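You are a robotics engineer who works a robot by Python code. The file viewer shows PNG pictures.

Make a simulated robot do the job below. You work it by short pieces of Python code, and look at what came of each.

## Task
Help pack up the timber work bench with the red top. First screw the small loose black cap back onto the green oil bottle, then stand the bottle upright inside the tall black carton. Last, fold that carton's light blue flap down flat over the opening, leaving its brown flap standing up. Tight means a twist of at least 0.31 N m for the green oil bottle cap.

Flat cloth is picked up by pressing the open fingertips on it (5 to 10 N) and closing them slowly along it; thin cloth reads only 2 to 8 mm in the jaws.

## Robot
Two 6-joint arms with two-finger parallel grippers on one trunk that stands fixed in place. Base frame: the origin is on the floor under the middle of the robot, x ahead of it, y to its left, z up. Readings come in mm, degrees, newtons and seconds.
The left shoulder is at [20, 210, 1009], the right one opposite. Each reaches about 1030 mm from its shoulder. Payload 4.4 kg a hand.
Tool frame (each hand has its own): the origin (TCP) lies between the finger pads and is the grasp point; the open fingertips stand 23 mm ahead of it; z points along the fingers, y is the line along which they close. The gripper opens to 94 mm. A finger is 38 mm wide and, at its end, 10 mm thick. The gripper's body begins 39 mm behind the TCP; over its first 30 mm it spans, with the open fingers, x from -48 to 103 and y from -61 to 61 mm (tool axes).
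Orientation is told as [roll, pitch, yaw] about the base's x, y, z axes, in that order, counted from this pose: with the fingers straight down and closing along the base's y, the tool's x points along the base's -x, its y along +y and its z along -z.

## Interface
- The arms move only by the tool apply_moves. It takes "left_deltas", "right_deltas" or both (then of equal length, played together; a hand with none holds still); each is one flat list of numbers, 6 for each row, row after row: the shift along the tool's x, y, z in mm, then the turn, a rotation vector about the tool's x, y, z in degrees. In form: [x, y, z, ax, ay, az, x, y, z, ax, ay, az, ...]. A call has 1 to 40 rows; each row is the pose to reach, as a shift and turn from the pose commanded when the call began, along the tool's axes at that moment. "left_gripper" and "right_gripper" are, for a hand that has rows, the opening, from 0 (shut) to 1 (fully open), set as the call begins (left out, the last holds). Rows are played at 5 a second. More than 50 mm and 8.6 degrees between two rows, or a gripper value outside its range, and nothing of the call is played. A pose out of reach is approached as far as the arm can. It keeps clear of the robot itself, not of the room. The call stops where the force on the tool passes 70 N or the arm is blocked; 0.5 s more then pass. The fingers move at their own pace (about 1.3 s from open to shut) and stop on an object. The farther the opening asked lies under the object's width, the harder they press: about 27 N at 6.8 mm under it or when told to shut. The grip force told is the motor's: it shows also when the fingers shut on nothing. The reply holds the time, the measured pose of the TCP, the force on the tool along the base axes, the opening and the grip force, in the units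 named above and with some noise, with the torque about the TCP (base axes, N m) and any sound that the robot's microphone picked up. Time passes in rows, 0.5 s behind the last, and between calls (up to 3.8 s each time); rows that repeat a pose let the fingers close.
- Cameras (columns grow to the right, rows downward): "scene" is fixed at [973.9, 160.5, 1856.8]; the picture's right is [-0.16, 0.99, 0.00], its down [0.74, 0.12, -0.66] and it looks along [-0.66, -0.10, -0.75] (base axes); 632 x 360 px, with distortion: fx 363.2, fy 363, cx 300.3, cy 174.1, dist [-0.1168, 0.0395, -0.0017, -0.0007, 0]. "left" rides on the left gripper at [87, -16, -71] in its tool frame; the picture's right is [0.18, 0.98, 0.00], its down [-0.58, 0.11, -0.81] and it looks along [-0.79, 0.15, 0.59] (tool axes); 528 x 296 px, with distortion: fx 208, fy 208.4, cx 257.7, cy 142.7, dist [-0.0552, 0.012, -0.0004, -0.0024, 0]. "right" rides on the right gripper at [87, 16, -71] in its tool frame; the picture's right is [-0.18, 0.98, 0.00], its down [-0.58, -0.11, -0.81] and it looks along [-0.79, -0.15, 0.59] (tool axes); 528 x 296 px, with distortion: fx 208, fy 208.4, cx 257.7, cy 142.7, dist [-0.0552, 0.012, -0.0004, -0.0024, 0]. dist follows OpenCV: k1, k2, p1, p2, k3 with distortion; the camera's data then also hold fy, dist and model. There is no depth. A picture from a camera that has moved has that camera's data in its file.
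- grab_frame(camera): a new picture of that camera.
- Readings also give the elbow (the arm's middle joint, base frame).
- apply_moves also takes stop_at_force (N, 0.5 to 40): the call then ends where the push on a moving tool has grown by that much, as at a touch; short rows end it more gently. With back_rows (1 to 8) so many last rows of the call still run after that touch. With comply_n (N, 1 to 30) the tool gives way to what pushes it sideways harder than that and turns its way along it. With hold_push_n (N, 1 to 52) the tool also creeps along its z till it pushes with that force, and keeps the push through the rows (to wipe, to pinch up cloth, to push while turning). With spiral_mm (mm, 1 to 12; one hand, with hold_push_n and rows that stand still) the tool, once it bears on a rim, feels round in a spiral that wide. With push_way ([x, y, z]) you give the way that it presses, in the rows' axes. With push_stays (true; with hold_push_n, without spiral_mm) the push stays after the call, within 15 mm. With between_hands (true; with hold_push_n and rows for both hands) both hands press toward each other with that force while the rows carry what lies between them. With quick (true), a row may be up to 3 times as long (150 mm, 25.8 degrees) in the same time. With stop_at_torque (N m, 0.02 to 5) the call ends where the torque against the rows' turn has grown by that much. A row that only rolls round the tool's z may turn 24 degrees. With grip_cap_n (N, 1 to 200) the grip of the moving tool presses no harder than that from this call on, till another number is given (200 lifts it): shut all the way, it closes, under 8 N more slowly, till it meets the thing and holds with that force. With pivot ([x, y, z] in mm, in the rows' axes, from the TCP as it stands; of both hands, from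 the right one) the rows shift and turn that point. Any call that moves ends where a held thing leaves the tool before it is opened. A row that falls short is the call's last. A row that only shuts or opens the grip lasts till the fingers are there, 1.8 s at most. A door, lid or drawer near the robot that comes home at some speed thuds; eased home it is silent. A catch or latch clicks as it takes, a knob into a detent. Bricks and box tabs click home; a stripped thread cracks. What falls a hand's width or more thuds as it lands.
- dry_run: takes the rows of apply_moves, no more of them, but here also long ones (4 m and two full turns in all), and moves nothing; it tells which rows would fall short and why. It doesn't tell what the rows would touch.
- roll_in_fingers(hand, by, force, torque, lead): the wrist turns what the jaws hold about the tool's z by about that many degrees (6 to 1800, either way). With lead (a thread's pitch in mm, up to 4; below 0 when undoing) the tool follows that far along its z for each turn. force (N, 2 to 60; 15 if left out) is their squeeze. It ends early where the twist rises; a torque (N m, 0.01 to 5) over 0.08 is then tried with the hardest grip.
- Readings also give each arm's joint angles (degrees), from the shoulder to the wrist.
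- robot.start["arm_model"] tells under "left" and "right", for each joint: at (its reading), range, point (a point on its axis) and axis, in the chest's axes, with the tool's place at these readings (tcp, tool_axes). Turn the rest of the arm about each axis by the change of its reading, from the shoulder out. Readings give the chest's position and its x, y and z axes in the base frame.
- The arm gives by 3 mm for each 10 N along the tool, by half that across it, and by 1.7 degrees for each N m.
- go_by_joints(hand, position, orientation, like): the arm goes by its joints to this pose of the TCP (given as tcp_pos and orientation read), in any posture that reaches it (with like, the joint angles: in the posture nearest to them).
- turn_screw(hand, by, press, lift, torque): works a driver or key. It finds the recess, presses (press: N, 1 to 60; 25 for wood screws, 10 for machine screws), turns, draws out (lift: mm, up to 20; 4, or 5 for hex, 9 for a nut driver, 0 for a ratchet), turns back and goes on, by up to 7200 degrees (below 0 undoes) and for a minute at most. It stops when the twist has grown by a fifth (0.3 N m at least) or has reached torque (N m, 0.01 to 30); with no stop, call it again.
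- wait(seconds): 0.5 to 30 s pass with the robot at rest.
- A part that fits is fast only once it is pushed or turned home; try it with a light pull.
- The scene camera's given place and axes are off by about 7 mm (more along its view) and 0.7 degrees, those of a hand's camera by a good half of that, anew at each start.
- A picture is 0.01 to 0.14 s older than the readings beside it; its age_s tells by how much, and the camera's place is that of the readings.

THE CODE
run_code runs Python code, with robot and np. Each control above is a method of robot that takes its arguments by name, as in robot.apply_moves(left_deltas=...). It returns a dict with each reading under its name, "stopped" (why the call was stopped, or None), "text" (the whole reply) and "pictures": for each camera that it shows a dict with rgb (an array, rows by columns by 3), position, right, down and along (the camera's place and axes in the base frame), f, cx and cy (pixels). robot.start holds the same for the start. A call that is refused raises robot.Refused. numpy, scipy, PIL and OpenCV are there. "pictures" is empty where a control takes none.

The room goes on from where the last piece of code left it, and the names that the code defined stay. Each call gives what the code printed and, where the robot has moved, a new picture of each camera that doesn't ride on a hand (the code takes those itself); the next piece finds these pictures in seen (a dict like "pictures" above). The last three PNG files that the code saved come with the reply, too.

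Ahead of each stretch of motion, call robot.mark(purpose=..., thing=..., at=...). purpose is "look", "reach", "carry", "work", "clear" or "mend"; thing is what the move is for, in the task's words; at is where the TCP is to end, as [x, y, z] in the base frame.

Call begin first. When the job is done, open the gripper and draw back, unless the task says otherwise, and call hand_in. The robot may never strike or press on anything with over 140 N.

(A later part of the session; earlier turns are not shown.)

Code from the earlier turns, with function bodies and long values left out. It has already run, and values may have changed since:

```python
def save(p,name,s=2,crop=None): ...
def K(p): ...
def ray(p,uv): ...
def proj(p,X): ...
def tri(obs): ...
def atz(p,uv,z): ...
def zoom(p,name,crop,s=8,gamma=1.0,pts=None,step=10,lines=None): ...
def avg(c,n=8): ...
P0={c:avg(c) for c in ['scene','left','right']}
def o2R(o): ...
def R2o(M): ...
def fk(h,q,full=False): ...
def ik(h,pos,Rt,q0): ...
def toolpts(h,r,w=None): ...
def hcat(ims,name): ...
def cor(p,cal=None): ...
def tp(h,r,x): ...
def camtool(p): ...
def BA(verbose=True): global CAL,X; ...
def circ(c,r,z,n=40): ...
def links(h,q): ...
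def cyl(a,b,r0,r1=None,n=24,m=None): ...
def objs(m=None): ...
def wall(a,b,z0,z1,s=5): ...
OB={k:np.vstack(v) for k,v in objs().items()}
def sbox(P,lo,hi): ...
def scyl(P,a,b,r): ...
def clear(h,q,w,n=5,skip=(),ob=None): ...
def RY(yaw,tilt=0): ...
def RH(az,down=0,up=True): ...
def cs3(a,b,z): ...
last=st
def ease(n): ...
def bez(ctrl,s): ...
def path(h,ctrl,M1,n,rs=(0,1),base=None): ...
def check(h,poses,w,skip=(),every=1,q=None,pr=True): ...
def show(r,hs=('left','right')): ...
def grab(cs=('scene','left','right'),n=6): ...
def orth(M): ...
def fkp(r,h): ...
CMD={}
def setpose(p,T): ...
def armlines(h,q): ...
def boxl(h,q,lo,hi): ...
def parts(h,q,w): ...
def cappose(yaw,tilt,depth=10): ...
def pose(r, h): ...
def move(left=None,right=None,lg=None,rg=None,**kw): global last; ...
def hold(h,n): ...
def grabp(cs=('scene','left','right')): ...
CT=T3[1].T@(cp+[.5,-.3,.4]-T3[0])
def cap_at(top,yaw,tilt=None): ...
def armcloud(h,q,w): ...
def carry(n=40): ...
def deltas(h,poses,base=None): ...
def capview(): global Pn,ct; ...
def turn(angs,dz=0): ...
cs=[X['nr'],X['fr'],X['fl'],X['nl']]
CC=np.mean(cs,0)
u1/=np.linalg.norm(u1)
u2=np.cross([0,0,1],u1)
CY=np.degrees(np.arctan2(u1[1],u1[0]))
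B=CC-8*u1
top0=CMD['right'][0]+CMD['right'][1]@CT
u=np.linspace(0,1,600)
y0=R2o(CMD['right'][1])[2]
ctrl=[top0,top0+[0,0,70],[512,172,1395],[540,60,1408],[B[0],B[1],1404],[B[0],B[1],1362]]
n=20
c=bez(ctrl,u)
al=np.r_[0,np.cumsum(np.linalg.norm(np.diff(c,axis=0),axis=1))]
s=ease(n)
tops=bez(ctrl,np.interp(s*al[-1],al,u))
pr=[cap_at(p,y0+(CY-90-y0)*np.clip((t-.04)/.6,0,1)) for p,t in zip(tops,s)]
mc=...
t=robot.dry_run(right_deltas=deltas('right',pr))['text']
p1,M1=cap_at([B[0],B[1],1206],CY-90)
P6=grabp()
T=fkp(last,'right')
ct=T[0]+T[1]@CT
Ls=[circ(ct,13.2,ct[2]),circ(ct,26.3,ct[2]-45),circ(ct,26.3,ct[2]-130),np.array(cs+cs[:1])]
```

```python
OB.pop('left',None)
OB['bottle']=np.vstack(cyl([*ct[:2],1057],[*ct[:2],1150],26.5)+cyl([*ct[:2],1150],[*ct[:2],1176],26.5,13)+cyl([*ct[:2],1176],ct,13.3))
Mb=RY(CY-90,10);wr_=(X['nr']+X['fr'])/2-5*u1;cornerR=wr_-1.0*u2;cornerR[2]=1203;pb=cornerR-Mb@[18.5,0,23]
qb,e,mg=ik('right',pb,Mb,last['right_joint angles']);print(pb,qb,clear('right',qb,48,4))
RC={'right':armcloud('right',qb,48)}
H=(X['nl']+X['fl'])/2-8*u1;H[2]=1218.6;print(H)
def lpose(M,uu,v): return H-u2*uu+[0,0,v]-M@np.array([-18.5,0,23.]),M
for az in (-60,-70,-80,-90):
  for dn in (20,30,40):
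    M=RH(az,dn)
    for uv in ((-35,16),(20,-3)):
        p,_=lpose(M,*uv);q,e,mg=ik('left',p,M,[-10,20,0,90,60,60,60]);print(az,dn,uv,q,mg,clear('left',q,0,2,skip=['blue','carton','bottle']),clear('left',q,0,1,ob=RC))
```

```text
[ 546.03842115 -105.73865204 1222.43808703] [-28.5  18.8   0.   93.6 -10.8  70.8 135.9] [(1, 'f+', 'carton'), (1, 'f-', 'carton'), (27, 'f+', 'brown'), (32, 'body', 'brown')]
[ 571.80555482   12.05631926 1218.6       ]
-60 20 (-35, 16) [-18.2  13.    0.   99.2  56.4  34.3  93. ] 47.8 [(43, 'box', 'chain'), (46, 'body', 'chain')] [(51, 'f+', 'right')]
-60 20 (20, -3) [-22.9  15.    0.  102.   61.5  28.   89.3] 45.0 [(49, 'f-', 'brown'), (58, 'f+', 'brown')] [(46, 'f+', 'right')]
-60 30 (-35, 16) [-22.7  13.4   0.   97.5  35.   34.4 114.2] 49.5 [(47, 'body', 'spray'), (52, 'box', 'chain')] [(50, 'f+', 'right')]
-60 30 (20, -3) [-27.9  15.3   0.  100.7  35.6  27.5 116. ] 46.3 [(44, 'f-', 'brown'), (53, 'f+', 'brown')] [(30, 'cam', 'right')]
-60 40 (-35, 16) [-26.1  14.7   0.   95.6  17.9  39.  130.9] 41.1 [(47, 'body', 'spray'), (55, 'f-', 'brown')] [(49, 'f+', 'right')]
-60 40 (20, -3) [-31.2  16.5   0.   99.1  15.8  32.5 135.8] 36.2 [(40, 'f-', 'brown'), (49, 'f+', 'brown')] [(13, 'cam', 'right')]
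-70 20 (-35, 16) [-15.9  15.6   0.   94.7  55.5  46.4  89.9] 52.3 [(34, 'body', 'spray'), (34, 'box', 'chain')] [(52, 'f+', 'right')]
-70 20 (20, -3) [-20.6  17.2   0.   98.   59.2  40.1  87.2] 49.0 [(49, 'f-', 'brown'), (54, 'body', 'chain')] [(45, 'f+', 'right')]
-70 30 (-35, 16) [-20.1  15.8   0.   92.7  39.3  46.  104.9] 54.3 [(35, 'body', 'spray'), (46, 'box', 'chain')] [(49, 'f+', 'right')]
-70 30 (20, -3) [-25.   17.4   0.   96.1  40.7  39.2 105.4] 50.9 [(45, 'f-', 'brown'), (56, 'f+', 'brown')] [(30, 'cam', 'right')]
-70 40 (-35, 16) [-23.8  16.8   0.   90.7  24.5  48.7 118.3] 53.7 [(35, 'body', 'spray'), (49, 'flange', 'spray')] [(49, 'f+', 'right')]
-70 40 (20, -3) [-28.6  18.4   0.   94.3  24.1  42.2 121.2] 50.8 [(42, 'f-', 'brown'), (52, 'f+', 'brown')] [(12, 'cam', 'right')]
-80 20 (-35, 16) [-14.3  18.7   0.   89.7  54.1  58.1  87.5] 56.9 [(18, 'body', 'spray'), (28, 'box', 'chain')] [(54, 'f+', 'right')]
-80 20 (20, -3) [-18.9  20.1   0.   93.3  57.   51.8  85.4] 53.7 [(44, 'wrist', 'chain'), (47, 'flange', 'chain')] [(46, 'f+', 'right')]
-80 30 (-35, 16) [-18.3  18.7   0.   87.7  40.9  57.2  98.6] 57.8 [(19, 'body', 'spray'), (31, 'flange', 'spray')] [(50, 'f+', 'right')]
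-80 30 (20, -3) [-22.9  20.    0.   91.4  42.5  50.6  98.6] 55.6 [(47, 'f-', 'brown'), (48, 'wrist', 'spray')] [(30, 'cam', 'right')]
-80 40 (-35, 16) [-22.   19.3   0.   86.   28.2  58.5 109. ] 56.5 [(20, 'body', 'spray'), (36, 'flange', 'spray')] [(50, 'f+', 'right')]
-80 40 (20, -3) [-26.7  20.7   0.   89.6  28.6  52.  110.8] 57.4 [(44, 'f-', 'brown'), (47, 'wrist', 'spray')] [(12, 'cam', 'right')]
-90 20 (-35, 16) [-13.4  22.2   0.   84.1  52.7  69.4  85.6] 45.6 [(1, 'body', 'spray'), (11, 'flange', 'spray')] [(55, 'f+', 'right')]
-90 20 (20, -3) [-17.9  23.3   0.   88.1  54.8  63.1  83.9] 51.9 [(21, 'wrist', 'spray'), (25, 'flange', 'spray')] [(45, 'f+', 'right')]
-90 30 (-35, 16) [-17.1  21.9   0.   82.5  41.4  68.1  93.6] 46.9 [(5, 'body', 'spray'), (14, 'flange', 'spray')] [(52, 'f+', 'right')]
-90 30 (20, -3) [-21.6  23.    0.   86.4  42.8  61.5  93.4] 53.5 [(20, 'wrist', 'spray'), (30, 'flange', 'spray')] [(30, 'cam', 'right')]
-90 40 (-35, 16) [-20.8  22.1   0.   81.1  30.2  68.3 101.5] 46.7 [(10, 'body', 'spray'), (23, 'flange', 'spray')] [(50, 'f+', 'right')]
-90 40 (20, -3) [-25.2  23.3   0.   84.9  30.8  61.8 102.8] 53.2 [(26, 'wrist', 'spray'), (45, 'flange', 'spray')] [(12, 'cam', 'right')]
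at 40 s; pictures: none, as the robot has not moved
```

```python
MF=RH(-76,27)
def flapang(p,M):
    pts=np.array([[x,y,z] for x in np.linspace(-18,18,37) for y in (-9,0,9) for z in np.linspace(-20,22.5,20)])@M.T+p-H
    uu=-pts@u2-1.2;v=pts[:,2];r=np.hypot(uu,v);m=(r<26.5)&(r>1.3)
    return np.degrees(np.arctan2(uu[m],v[m])+np.arcsin(1.2/r[m])).max() if m.any() else 0
UV=[(-30,16),(-23,16),(-16,16),(-9,16),(-3,16),(3,15.5),(8,14),(12.5,11.5),(16,8.5),(18.5,5.5),(20,2.5),(21,0),(21.5,-2)]
print([round(flapang(*lpose(MF,*x))) for x in UV])
pf,_=lpose(MF,-33,16);n=15
pl=path('left',[CMD['left'][0]+[0,-20,30],[540,100,1262],pf],MF,n,rs=(.1,1))
p0=CMD['right'][0]
pr=path('right',[p0+[0,0,45],p0+[0,0,62]-8*u2,pb+[0,0,50]-2*u2,pb+[0,0,25]-12*u2,pb-4*u2],Mb,n)
check('left',pl[:7],85);check('left',pl,0,every=2);check('right',pr,44)
print(robot.dry_run(left_deltas=deltas('left',pl),right_deltas=deltas('right',pr))['text'])
```

```text
[0, -46, -19, -2, 11, 24, 40, 55, 67, 77, 85, 92, 99]
0 [ 501.  180. 1224.] d 5 0.0 [  5.   2. 122. 106.  46.  39.] 0.0 24.9 [(21, 'box', 'case'), (22, 'f-', 'chain')]
1 [ 503.  175. 1229.] d 7 0.0 [  4.   2. 122. 106.  45.  40.] 0.0 25.3 [(23, 'f-', 'chain'), (26, 'box', 'case')]
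2 [ 505.  168. 1235.] d 9 1.8 [  2.   2. 120. 103.  43.  43.] 0.0 26.8 [(22, 'f-', 'chain'), (33, 'box', 'case')]
3 [ 509.  159. 1240.] d 11 3.3 [ -0.   2. 118.  98.  41.  48.] 0.0 29.2 [(21, 'f-', 'chain'), (40, 'box', 'case')]
4 [ 514.  149. 1245.] d 12 3.7 [ -3.   3. 115.  91.  40.  55.] 0.0 31.9 [(21, 'f-', 'chain'), (46, 'box', 'case')]
5 [ 520.  138. 1249.] d 13 4.0 [ -5.   4. 112.  84.  39.  62.] 0.0 34.7 [(22, 'f-', 'chain'), (51, 'body', 'chain')]
6 [ 527.  126. 1253.] d 14 4.1 [ -8.   5. 110.  77.  39.  68.] 0.0 37.5 [(23, 'f-', 'chain'), (45, 'body', 'chain')]
0 [ 501.  180. 1224.] d 5 0.0 [  5.   2. 122. 106.  46.  39.] 0.0 24.9 [(21, 'box', 'case'), (40, 'f-', 'chain')]
2 [ 505.  168. 1235.] d 9 1.8 [  2.   2. 120. 103.  43.  43.] 0.0 26.8 [(33, 'box', 'case'), (40, 'f-', 'chain')]
4 [ 514.  149. 1245.] d 12 3.7 [ -3.   3. 115.  91.  40.  55.] 0.0 31.9 [(40, 'f-', 'chain'), (46, 'box', 'case')]
6 [ 527.  126. 1253.] d 14 4.1 [ -8.   5. 110.  77.  39.  68.] 0.0 37.5 [(47, 'body', 'chain'), (48, 'f-', 'chain')]
8 [ 542.  103. 1258.] d 14 4.1 [-12.   9. 104.  64.  41.  80.] 0.0 43.2 [(40, 'body', 'chain'), (43, 'box', 'chain')]
10 [ 556.   82. 1260.] d 12 3.7 [-15.  12.  98.  54.  45.  89.] 0.0 48.7 [(35, 'box', 'chain'), (38, 'f+', 'blue')]
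12 [ 569.   66. 1261.] d 9 2.8 [-17.  15.  94.  48.  49.  95.] 0.0 53.5 [(26, 'f+', 'blue'), (32, 'f-', 'blue')]
14 [ 577.   56. 1262.] d 5 1.5 [-18.  17.  90.  45.  52.  97.] 0.0 56.6 [(19, 'f+', 'blue'), (25, 'f-', 'blue')]
0 [ 559.  -38. 1213.] d 5 0.0 [-33.  24.  90. -11.  70. 141.] 0.0 31.1 [(8, 'f-', 'bottle'), (9, 'f+', 'bottle')]
1 [ 559.  -38. 1221.] d 8 0.0 [-33.  24.  89. -11.  71. 141.] 0.0 31.1 [(9, 'f+', 'bottle'), (9, 'f-', 'bottle')]
2 [ 559.  -39. 1230.] d 10 0.0 [-34.  24.  88. -10.  72. 141.] 0.0 31.2 [(15, 'f+', 'bottle'), (15, 'f-', 'bottle')]
3 [ 559.  -40. 1242.] d 11 0.0 [-34.  24.  86. -10.  74. 141.] 0.0 31.3 [(16, 'f-', 'carton'), (25, 'f+', 'bottle')]
4 [ 558.  -42. 1254.] d 13 0.0 [-34.  24.  85. -10.  76. 140.] 0.0 31.5 [(18, 'f-', 'carton'), (27, 'f+', 'carton')]
5 [ 557.  -50. 1264.] d 13 0.0 [-34.  23.  84. -10.  77. 140.] 0.0 32.0 [(25, 'f-', 'carton'), (26, 'f+', 'carton')]
6 [ 554.  -63. 1269.] d 14 0.0 [-33.  22.  84. -10.  78. 139.] 0.0 32.9 [(24, 'f-', 'carton'), (25, 'f+', 'carton')]
7 [ 551.  -77. 1270.] d 14 0.0 [-32.  21.  85. -10.  78. 138.] 0.0 33.8 [(26, 'f+', 'carton'), (26, 'f-', 'carton')]
8 [ 549.  -91. 1269.] d 14 0.0 [-31.  20.  86. -10.  78. 137.] 0.0 34.8 [(27, 'f+', 'carton'), (27, 'f-', 'carton')]
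9 [ 546. -103. 1264.] d 13 0.0 [-30.  19.  88. -10.  77. 136.] 0.0 35.7 [(25, 'f+', 'carton'), (25, 'f-', 'carton')]
10 [ 545. -111. 1255.] d 12 0.0 [-29.  18.  90. -10.  76. 136.] 0.0 36.4 [(18, 'f+', 'carton'), (18, 'f-', 'carton')]
11 [ 544. -113. 1244.] d 11 0.0 [-29.  18.  91. -11.  74. 135.] 0.0 36.6 [(11, 'f+', 'carton'), (11, 'f-', 'carton')]
12 [ 544. -113. 1235.] d 10 0.0 [-28.  18.  92. -11.  73. 135.] 0.0 36.6 [(8, 'f+', 'carton'), (8, 'f-', 'carton')]
13 [ 545. -111. 1227.] d 8 0.0 [-28.  18.  93. -11.  72. 136.] 0.0 36.5 [(7, 'f+', 'carton'), (7, 'f-', 'carton')]
14 [ 545. -110. 1222.] d 5 0.0 [-28.  18.  94. -11.  71. 136.] 0.0 36.4 [(5, 'f+', 'carton'), (5, 'f-', 'carton')]
every row is in reach
at 40 s; pictures: scene
```

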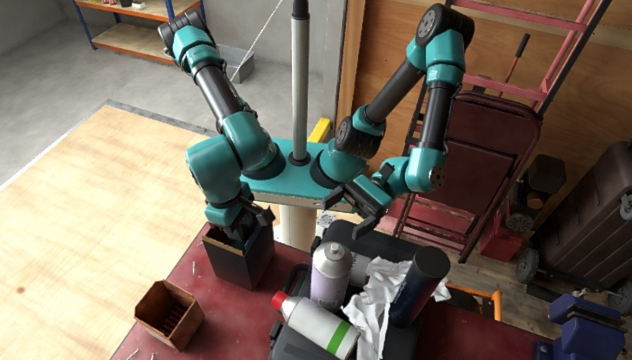

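```python
robot.mark(purpose='clear',thing='green oil bottle',at=[float(v) for v in p0+[0,0,55]])
move(right=hold('right',1),rg=0.47)
pr=path('right',[p0+[0,0,45],p0+[0,0,62]-8*u2,pb+[0,0,50]-2*u2,pb+[0,0,25]-12*u2,pb-2*u2],Mb,n)
if last['right_gripper_width']>38:
    robot.mark(purpose='reach',thing='light blue flap of the tall black carton',at=[float(v) for v in pf])
    move(left=pl,right=pr,lg=0)
def rim(): return [np.vstack([np.linspace(cs[i],cs[(i+1)%4],12) for i in range(4)])]
def cview(extra=[]):
    global Pn
    Pn=grabp()
    zoom(cor(Pn['scene']),'a.png',(160,140,340,310),6,0.6,step=20,lines=extra)
    zoom(cor(Pn['left']),'b.png',(0,0,528,220),2.7,0.55,step=20,lines=rim()+extra)
    zoom(cor(Pn['right']),'c.png',(0,0,528,220),2.7,0.55,step=20,lines=[np.linspace(cs[0],cs[1],12)])
cview()
```

```text
t 41.0 stopped None
left [501.1, 182.2, 1219.3] [-28.7, 89.6, 109.0] F [0.6, 0.3, -0.6] T [0.0, 0.04, 0.0] w 84.6 0.0 [5.5, 2.6, 0.0, 122.4, 105.6, 46.4, 39.0]
right [559.3, -39.7, 1208.4] [0.0, 10.0, -104.2] F [-0.1, -0.3, 1.1] T [0.0, 0.05, 0.01] w 44.6 0.1 [-32.9, 24.2, 0.0, 90.8, -10.8, 68.8, 140.9]
{'left_mean force': [-0.09, 0.25, 0.18], 'right_mean force': [0.43, -0.18, -0.16], "right joints allow a turn about the tool's z of": [30.0, -310.0]}
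right fk [ 559.   -38.2 1208.2] aim [ 559.   -38.2 1208.2]
t 44.4 stopped None
left [577.8, 55.3, 1259.7] [0.4, 62.8, 104.4] F [0.4, 0.2, -0.2] T [0.0, -0.02, -0.04] w 0.0 20.7 [-17.9, 17.4, 0.0, 90.4, 44.6, 52.7, 97.4]
right [544.2, -107.4, 1222.5] [-0.3, 9.9, -103.7] F [0.4, 0.5, 0.6] T [-0.02, -0.01, -0.04] w 44.6 0.0 [-28.4, 18.6, 0.0, 93.7, -10.6, 71.2, 135.6]
{"left joints allow a turn about the tool's z of": [270.0, -70.0], "right joints allow a turn about the tool's z of": [30.0, -300.0]}
left fk [ 576.5   56.  1261.2] aim [ 576.8   55.8 1261.5]
right fk [ 543.9 -107.3 1222.5] aim [ 545.6 -107.7 1222.4]
at 44 s; pictures: scene, a.png, b.png, c.png
```

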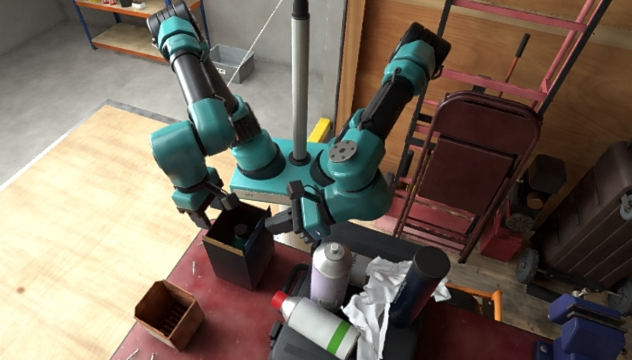

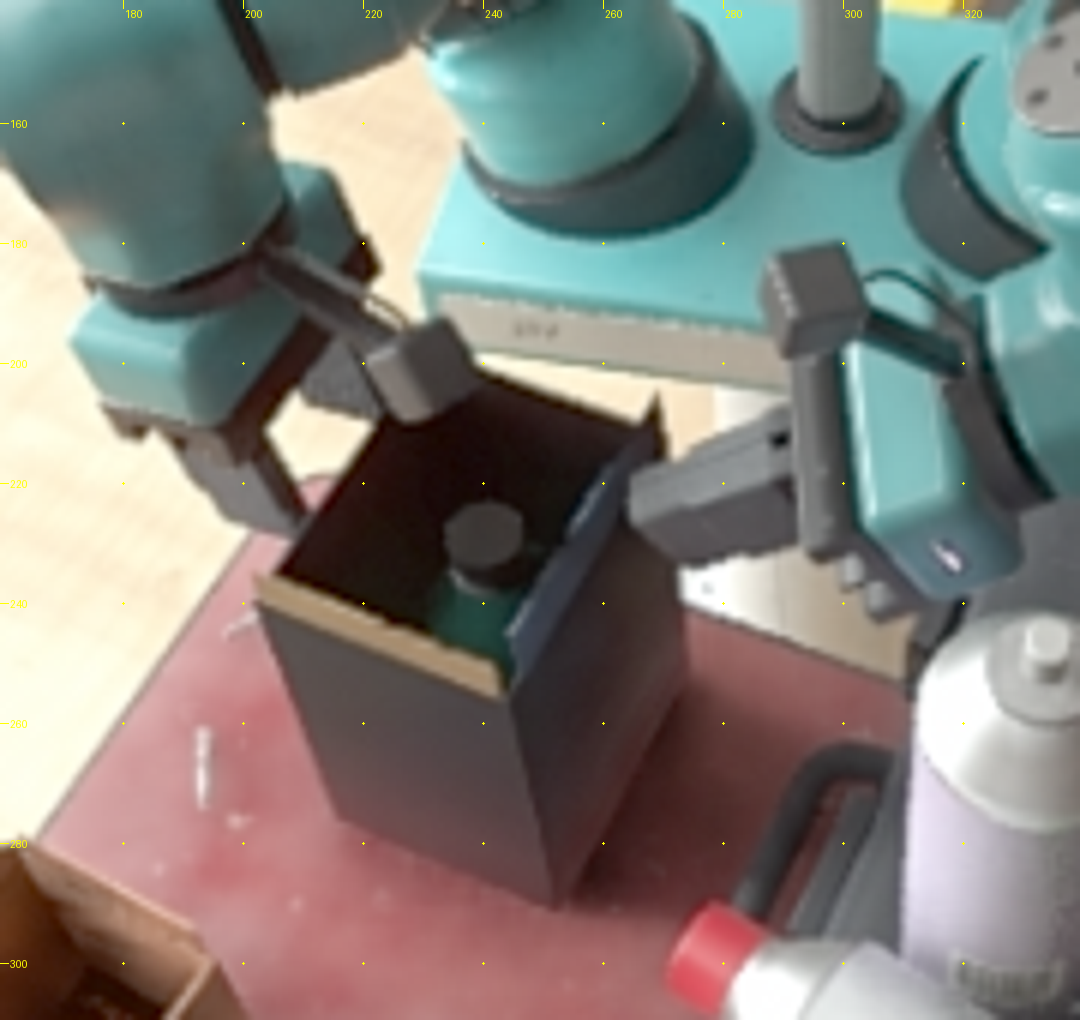

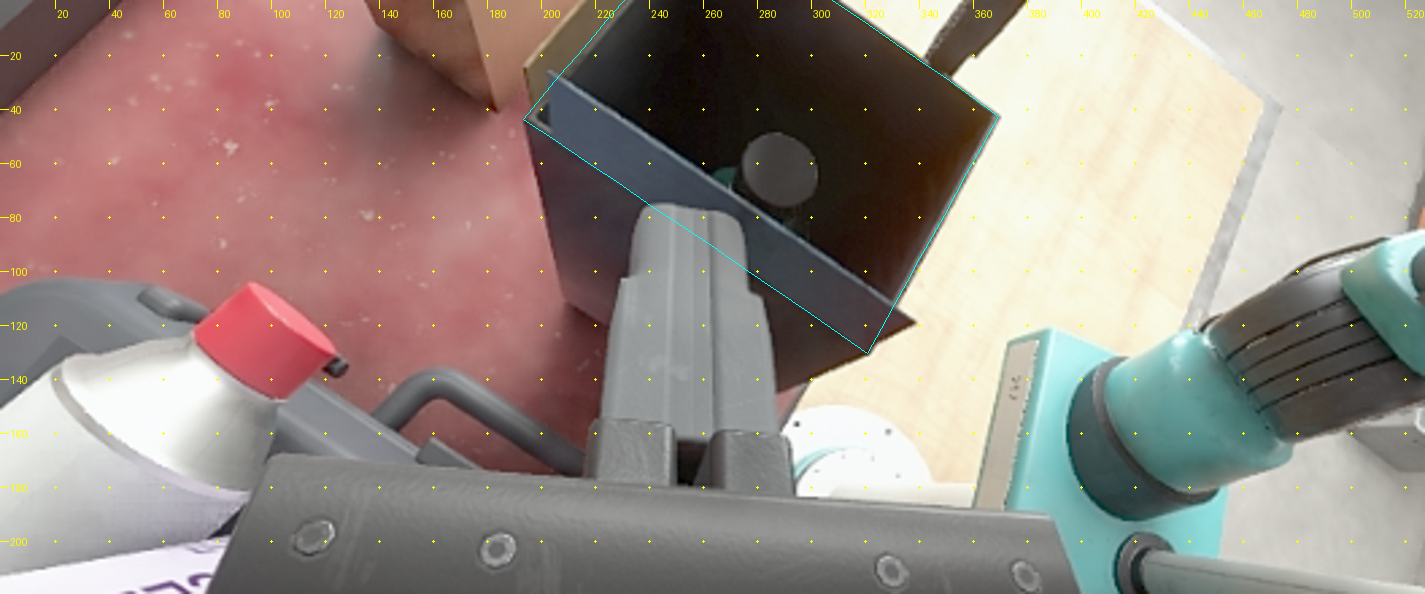

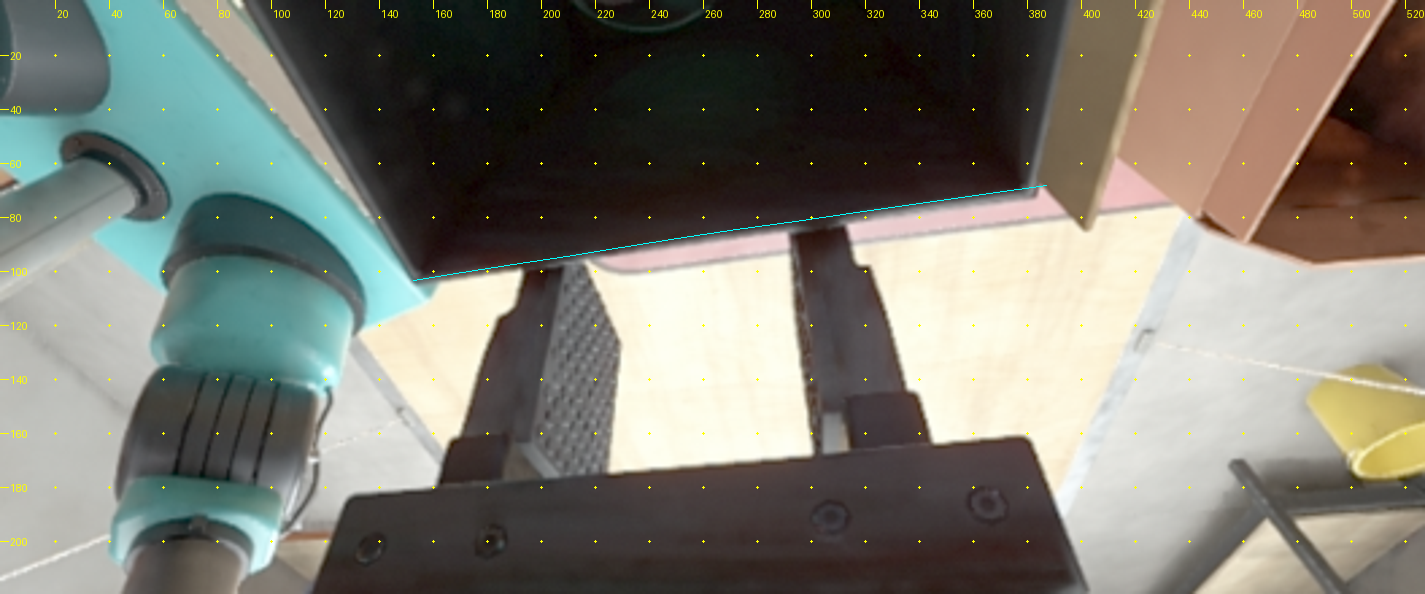

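```python
Pup=Pn
pl=[lpose(MF,*x) for x in UV];pr=[(pb-0.8*u2,Mb)]*len(pl)
robot.mark(purpose='work',thing='light blue flap of the tall black carton',at=[float(v) for v in pl[-1][0]])
move(left=pl,right=pr,stop_at_force=10)
def flapl(a):
    d=(-u2*np.sin(np.radians(a))+np.array([0,0,np.cos(np.radians(a))]))*26.5;h0=X['nl']-1*u2;h1=h0+106.5*u1
    return np.array([h0,h0+d,(h0+h1)/2+d,h1+d,h1])
cview([flapl(90)])
```

```text
t 48.1 stopped stopped in row 13 (left hand): the force on the tool changed by as much as was asked; the commanded pose now lies on the row's line, as far along as the tool got
left [563.7, 3.8, 1247.3] [0.1, 63.2, 104.2] F [0.2, 0.7, 1.5] T [-0.05, 0.0, -0.03] w 0.0 21.0 [-22.7, 18.7, 0.0, 93.4, 46.5, 46.3, 97.2]
right [545.7, -106.2, 1222.1] [-0.3, 9.9, -103.7] F [-1.4, -0.6, 0.2] T [-0.03, 0.01, -0.03] w 44.6 0.1 [-28.4, 18.7, 0.0, 93.5, -10.6, 71.2, 135.6]
{"left joints allow a turn about the tool's z of": [270.0, -70.0], "right joints allow a turn about the tool's z of": [30.0, -300.0], 'heard': 'thud', 'stopped in row 13 (left hand)': "the force on the tool changed by as much as was asked; the commanded pose now lies on the row's line, as far along as the tool got"}
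left fk [ 564.1    3.4 1247.4] aim [ 563.7    2.9 1243.5]
right fk [ 545.  -106.8 1222.9] aim [ 545.8 -106.5 1222.4]
at 48 s; pictures: scene, a.png, b.png, c.png
```

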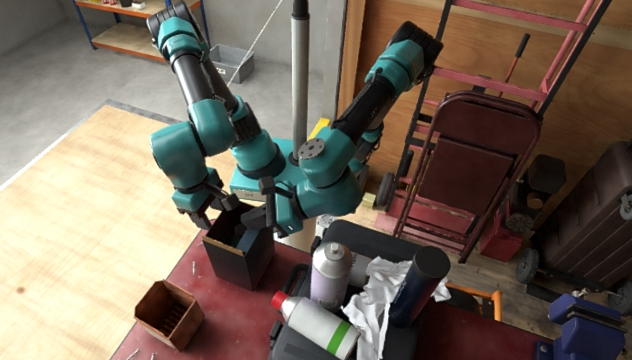

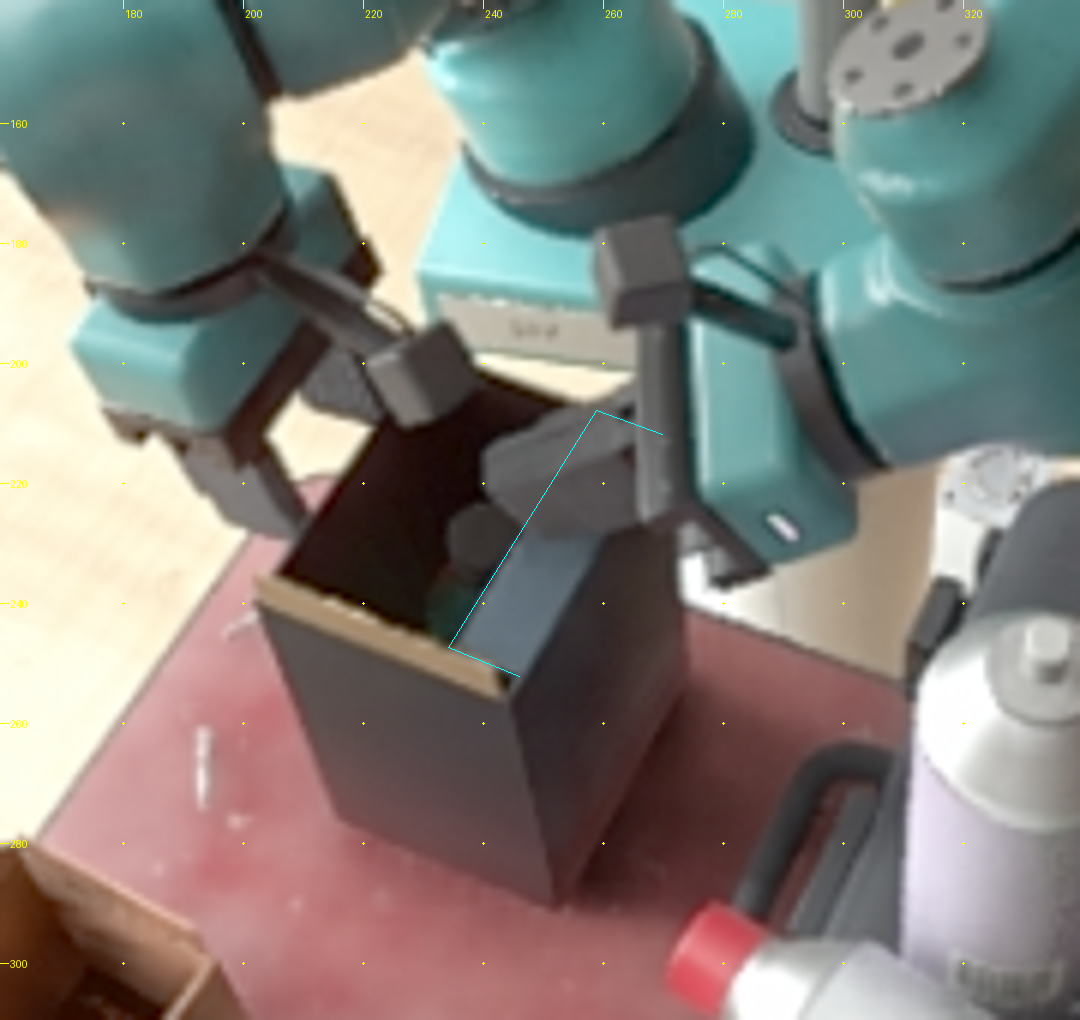

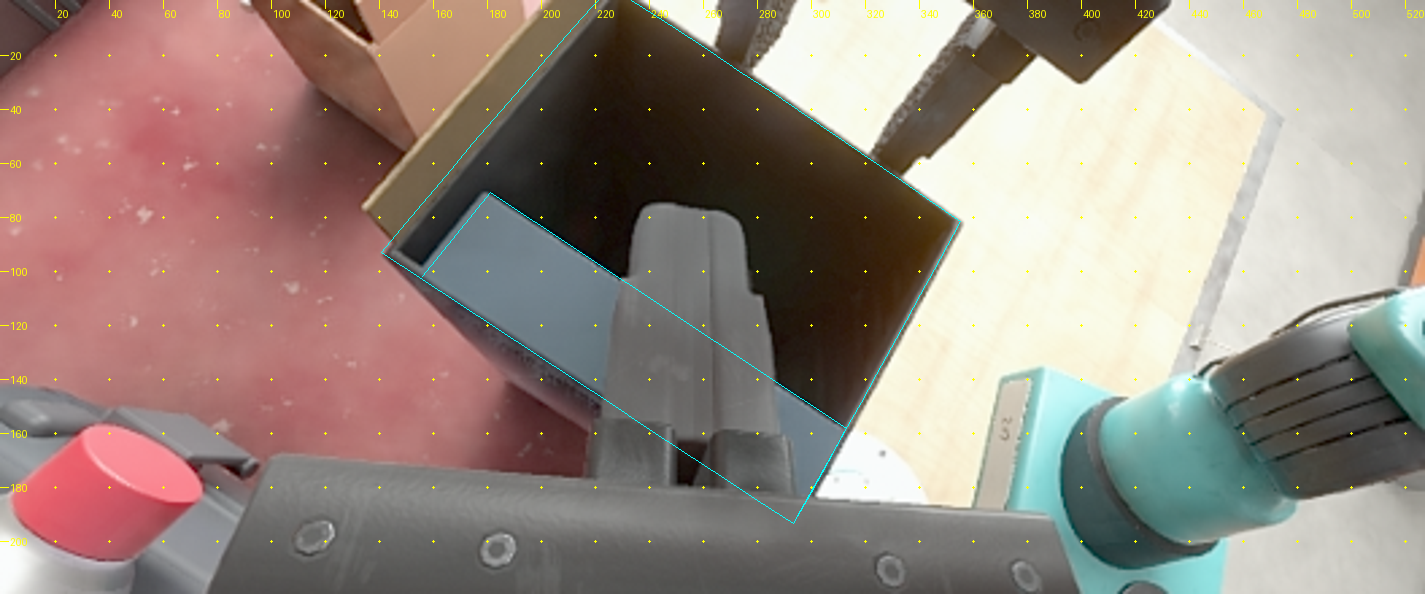

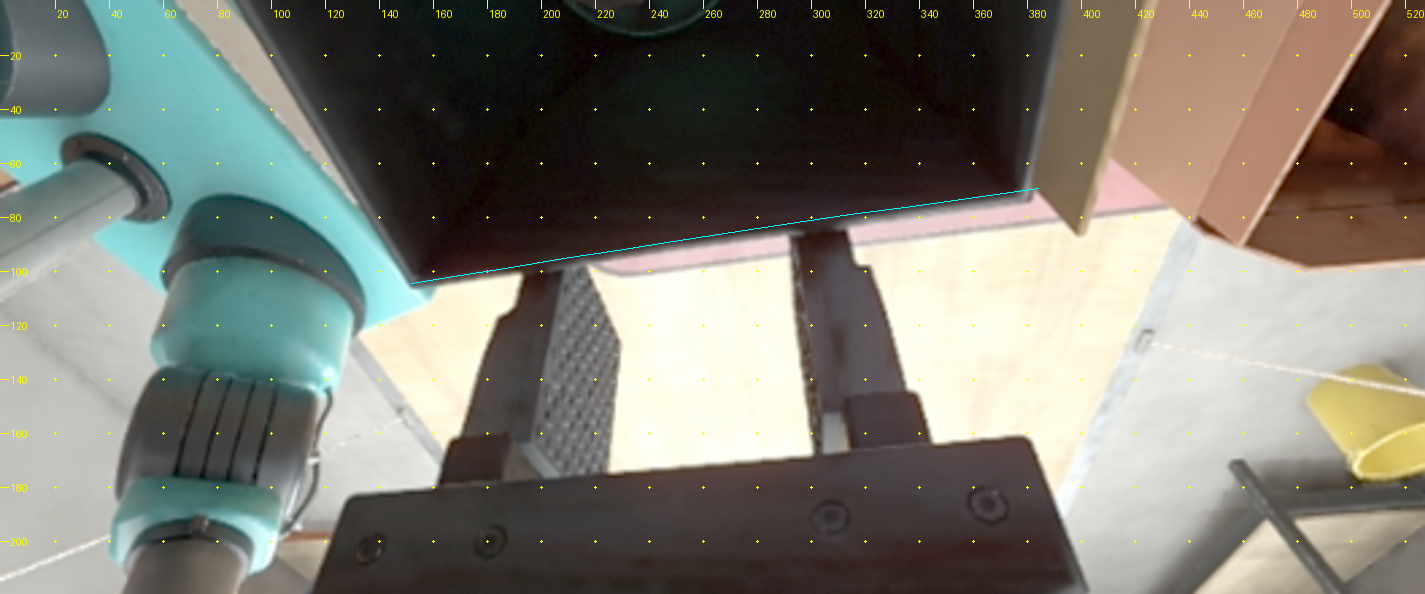

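```python
Pdn=Pn
p0=CMD['left'][0];zh=MF[:,2]*[1,1,0];zh/=np.linalg.norm(zh)
pe=p0+[0,0,42]-18*zh
robot.mark(purpose='clear',thing='light blue flap of the tall black carton',at=[float(v) for v in pe])
move(left=path('left',[p0+[0,0,22],pe],MF,5))
cview([flapl(90)])
hcat([zoom(cor(Pn['left']),'c.png',(160,0,350,150),3.7,0.55,step=20,lines=[flapl(90),flapl(75)]),zoom(cor(Pn['left']),'c.png',(160,0,350,150),3.7,0.55,step=20)],'c.png')
```

```text
t 49.4 stopped None
left [560.9, 21.6, 1289.7] [0.0, 62.6, 104.0] F [0.0, -0.3, -0.1] T [-0.02, 0.02, 0.0] w 0.0 21.0 [-23.2, 16.2, 0.0, 90.1, 42.0, 50.2, 103.5]
right [545.8, -106.2, 1222.1] [-0.3, 9.9, -103.7] F [-1.0, 0.1, 0.5] T [0.03, -0.05, 0.01] w 44.6 0.1 [-28.4, 18.7, 0.0, 93.5, -10.6, 71.2, 135.6]
{"left joints allow a turn about the tool's z of": [270.0, -70.0]}
left fk [ 560.    21.1 1289.4] aim [ 559.7   20.9 1289.4]
at 49 s; pictures: scene, a.png, b.png, c.png
```

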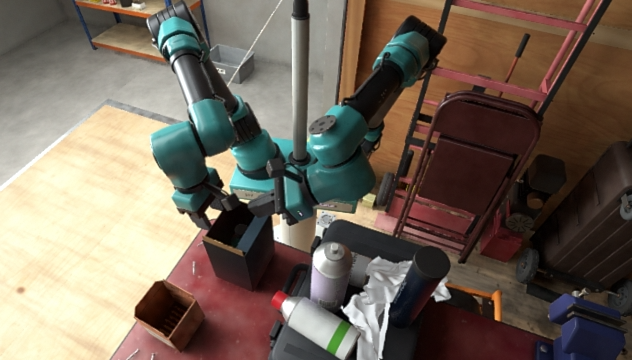

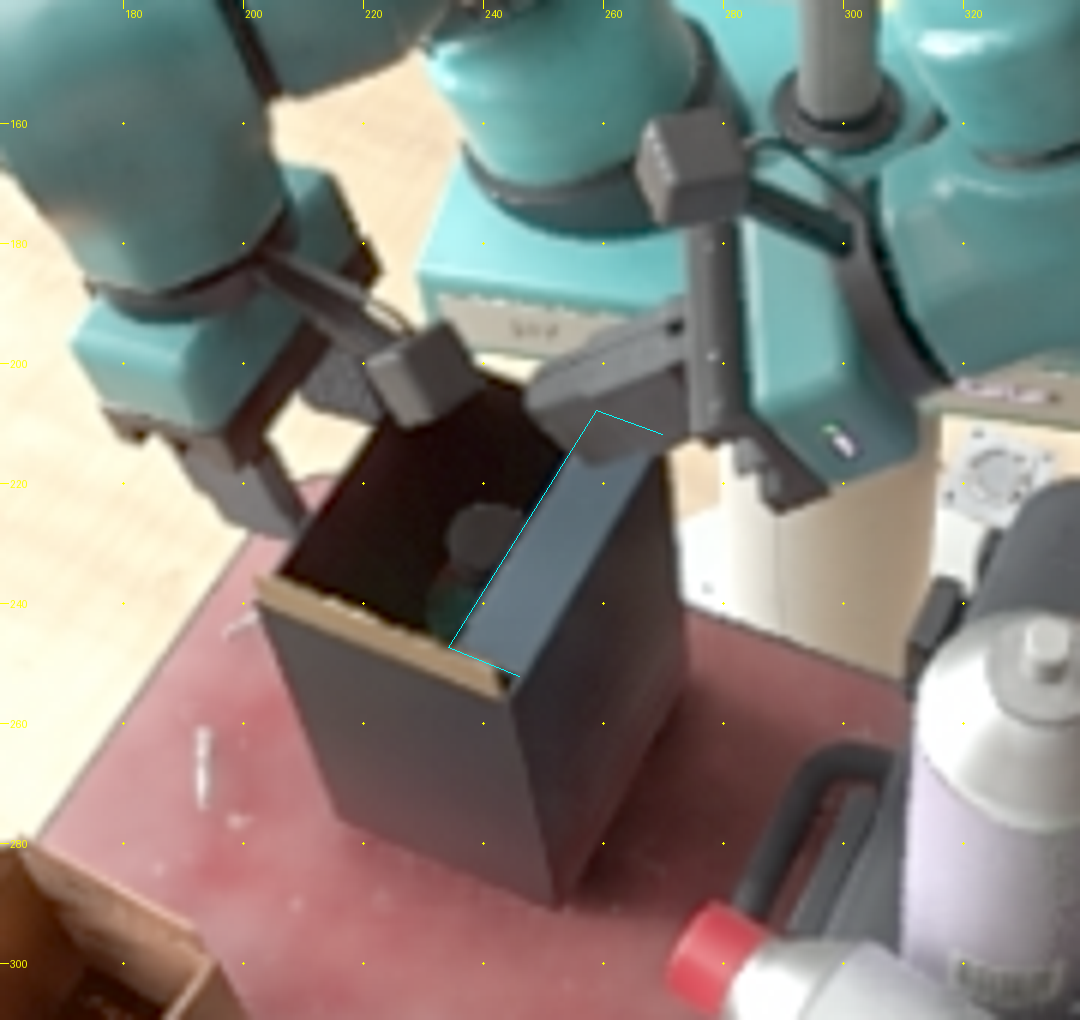

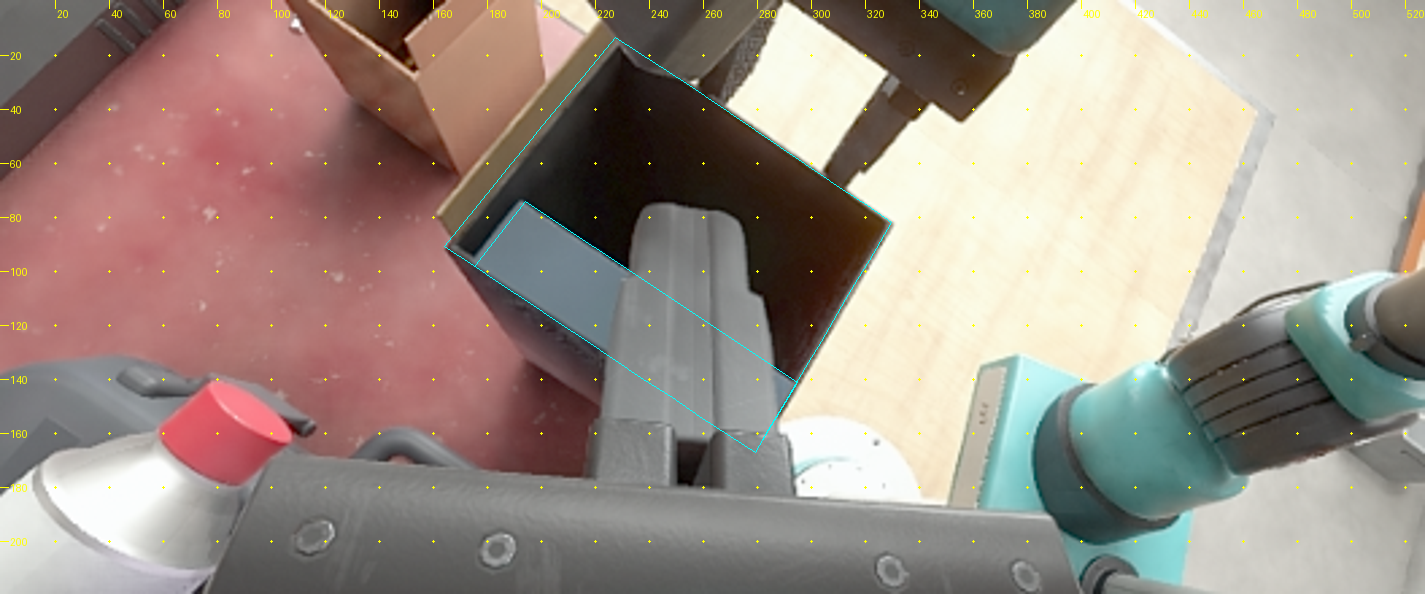

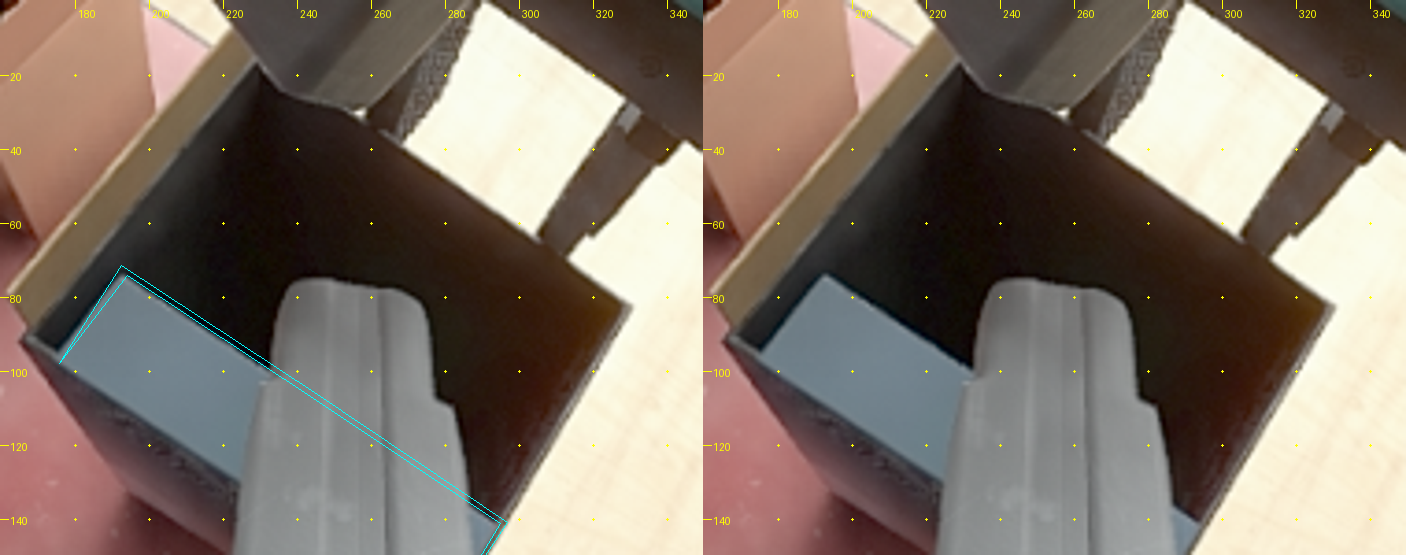

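```python
n=9
pl=path('left',[[525,65,1335],[480,125,1365]],MF,n)
p0=CMD['right'][0]
pr=path('right',[p0-35*u2+[0,0,15],[495,-165,1335]],Mb,n)
ql_=check('left',pl,94,every=2);qr_=check('right',pr,94,every=2)
t=robot.dry_run(left_deltas=deltas('left',pl),right_deltas=deltas('right',pr))['text'];print(t)
if 'every row' in t and min(clear('left',q,94,1)[0][0] for q in ql_)>10:
    robot.mark(purpose='clear',thing='tall black carton',at=[480,125,1365])
    move(left=pl,right=pr,lg=1,rg=1)
Pn=grabp()
hcat([zoom(P0['scene'],'a.png',(125,180,460,360),2.1,0.6,step=100),zoom(Pn['scene'],'a.png',(125,180,460,360),2.1,0.6,step=100)],'a.png')
zoom(cor(Pn['scene']),'b.png',(190,185,290,300),8,0.5,step=20)
hcat([zoom(cor(Pn['left']),'c.png',(140,0,340,150),3.5,0.55,step=20,lines=[flapl(90)]),zoom(Pn['right'],'c.png',(260,0,460,150),3.5,0.55,step=20)],'c.png')
```

```text
0 [ 555.   27. 1295.] d 9 0.0 [-23.  15.  90.  42.  51. 104.] 0.0 56.6 [(30, 'f-', 'blue'), (32, 'f+', 'blue')]
2 [ 538.   48. 1315.] d 19 0.0 [-22.  12.  91.  41.  53. 105.] 0.0 56.0 [(51, 'f+', 'blue'), (57, 'f-', 'blue')]
4 [ 515.   78. 1338.] d 22 0.0 [-21.   8.  92.  40.  56. 107.] 0.0 55.3 [(77, 'body', 'spray'), (79, 'f-', 'spray')]
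6 [ 493.  107. 1356.] d 19 0.0 [-20.   4.  92.  39.  60. 108.] 0.0 54.8 [(93, 'f-', 'spray'), (102, 'body', 'spray')]
8 [ 480.  125. 1365.] d 9 0.0 [-19.   2.  92.  39.  62. 108.] 0.0 53.1 [(101, 'f-', 'spray'), (118, 'body', 'spray')]
0 [ 543. -114. 1227.] d 8 0.0 [-28.  18.  94. -11.  72. 135.] 0.0 36.9 [(10, 'f-', 'carton'), (11, 'f+', 'carton')]
2 [ 532. -133. 1249.] d 17 0.0 [-28.  16.  93. -10.  75. 134.] 0.0 37.9 [(33, 'f+', 'carton'), (33, 'f-', 'carton')]
4 [ 518. -149. 1283.] d 20 0.1 [-28.  13.  91. -10.  79. 134.] 0.0 35.7 [(62, 'f+', 'brown'), (66, 'f+', 'carton')]
6 [ 504. -160. 1315.] d 17 0.0 [-29.  11.  88. -10.  84. 134.] 0.0 31.1 [(94, 'f+', 'brown'), (99, 'f+', 'carton')]
8 [ 495. -165. 1335.] d 9 0.0 [-30.  10.  86. -10.  87. 134.] 0.0 28.3 [(115, 'f+', 'brown'), (120, 'f+', 'carton')]
every row is in reach
t 51.6 stopped None
left [480.7, 124.9, 1363.6] [-0.2, 62.7, 103.9] F [-0.5, 0.1, -0.4] T [0.0, -0.01, 0.0] w 94.0 0.1 [-18.8, 2.1, 0.0, 92.4, 38.4, 61.8, 108.7]
right [494.1, -162.9, 1333.9] [-0.3, 10.0, -103.7] F [-0.3, 0.8, -0.5] T [-0.02, -0.02, -0.01] w 93.8 0.0 [-29.6, 10.5, 0.0, 85.9, -10.0, 86.9, 133.9]
{"left joints allow a turn about the tool's z of": [280.0, -60.0], "right joints allow a turn about the tool's z of": [30.0, -300.0]}
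left fk [ 480.8  125.8 1364.7] aim [ 480.  125. 1365.]
right fk [ 495.2 -163.7 1334.3] aim [ 495. -165. 1335.]
at 52 s; pictures: scene, a.png, b.png, c.png
```

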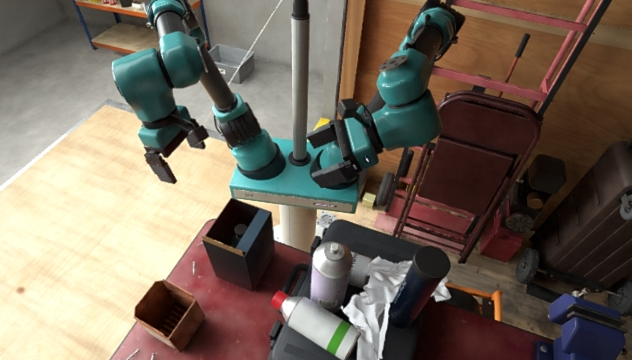

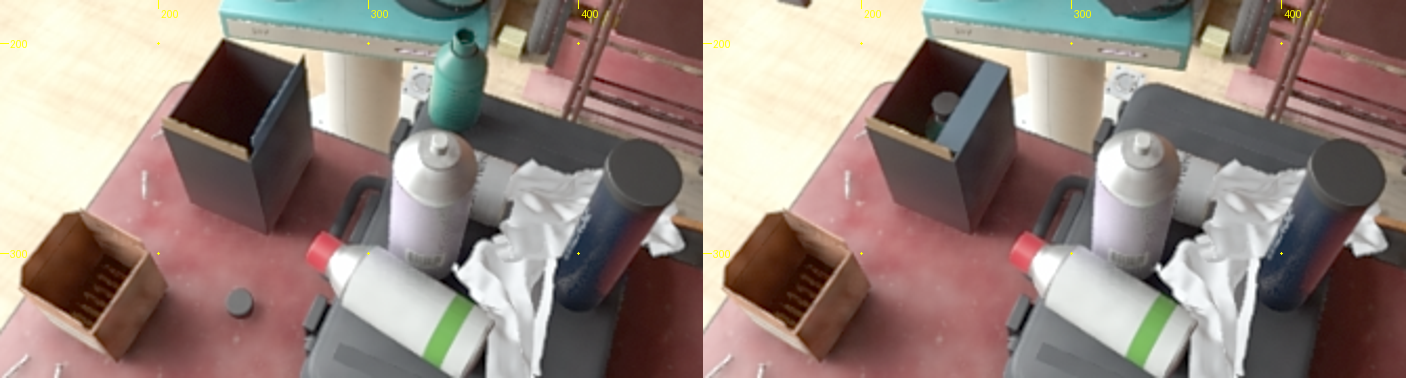

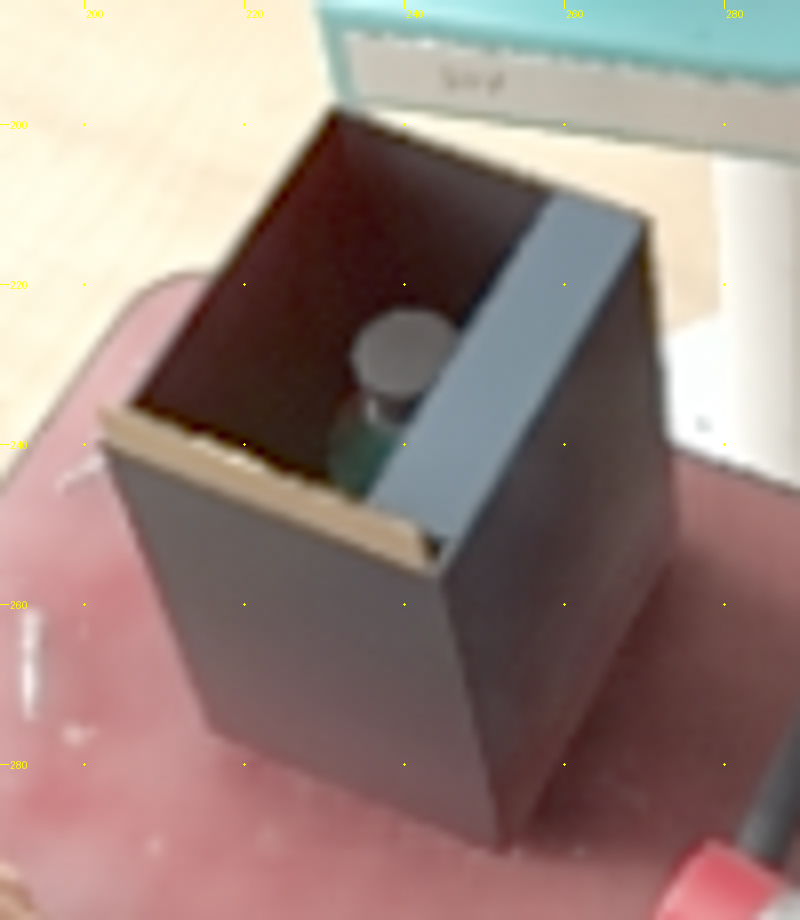

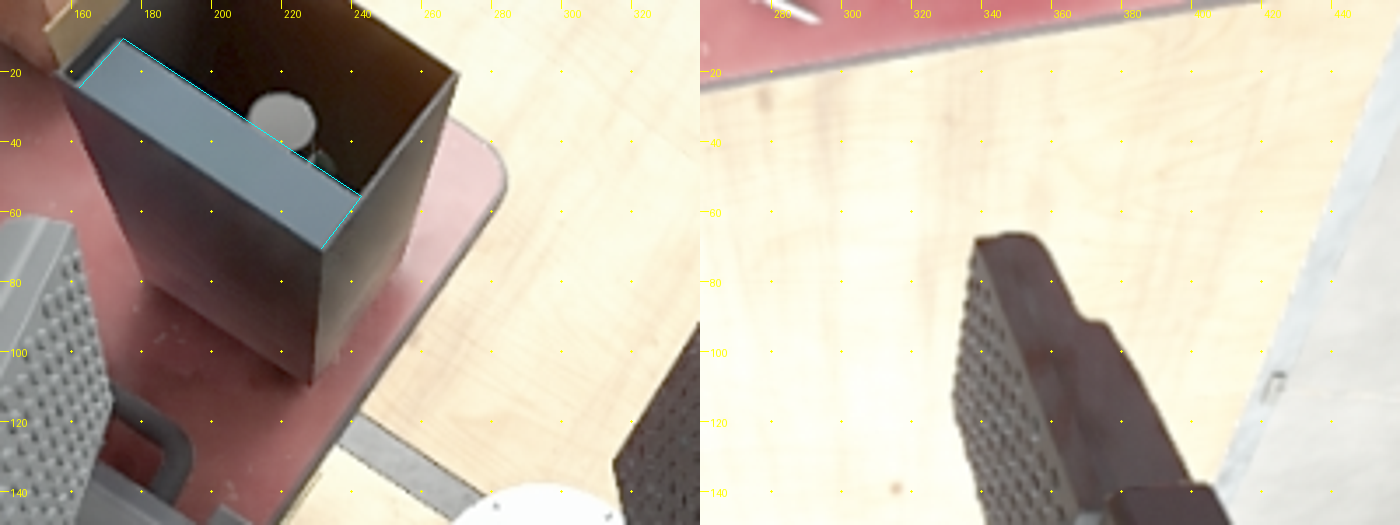

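Request:
hand_in()

```text
Handed in.
```

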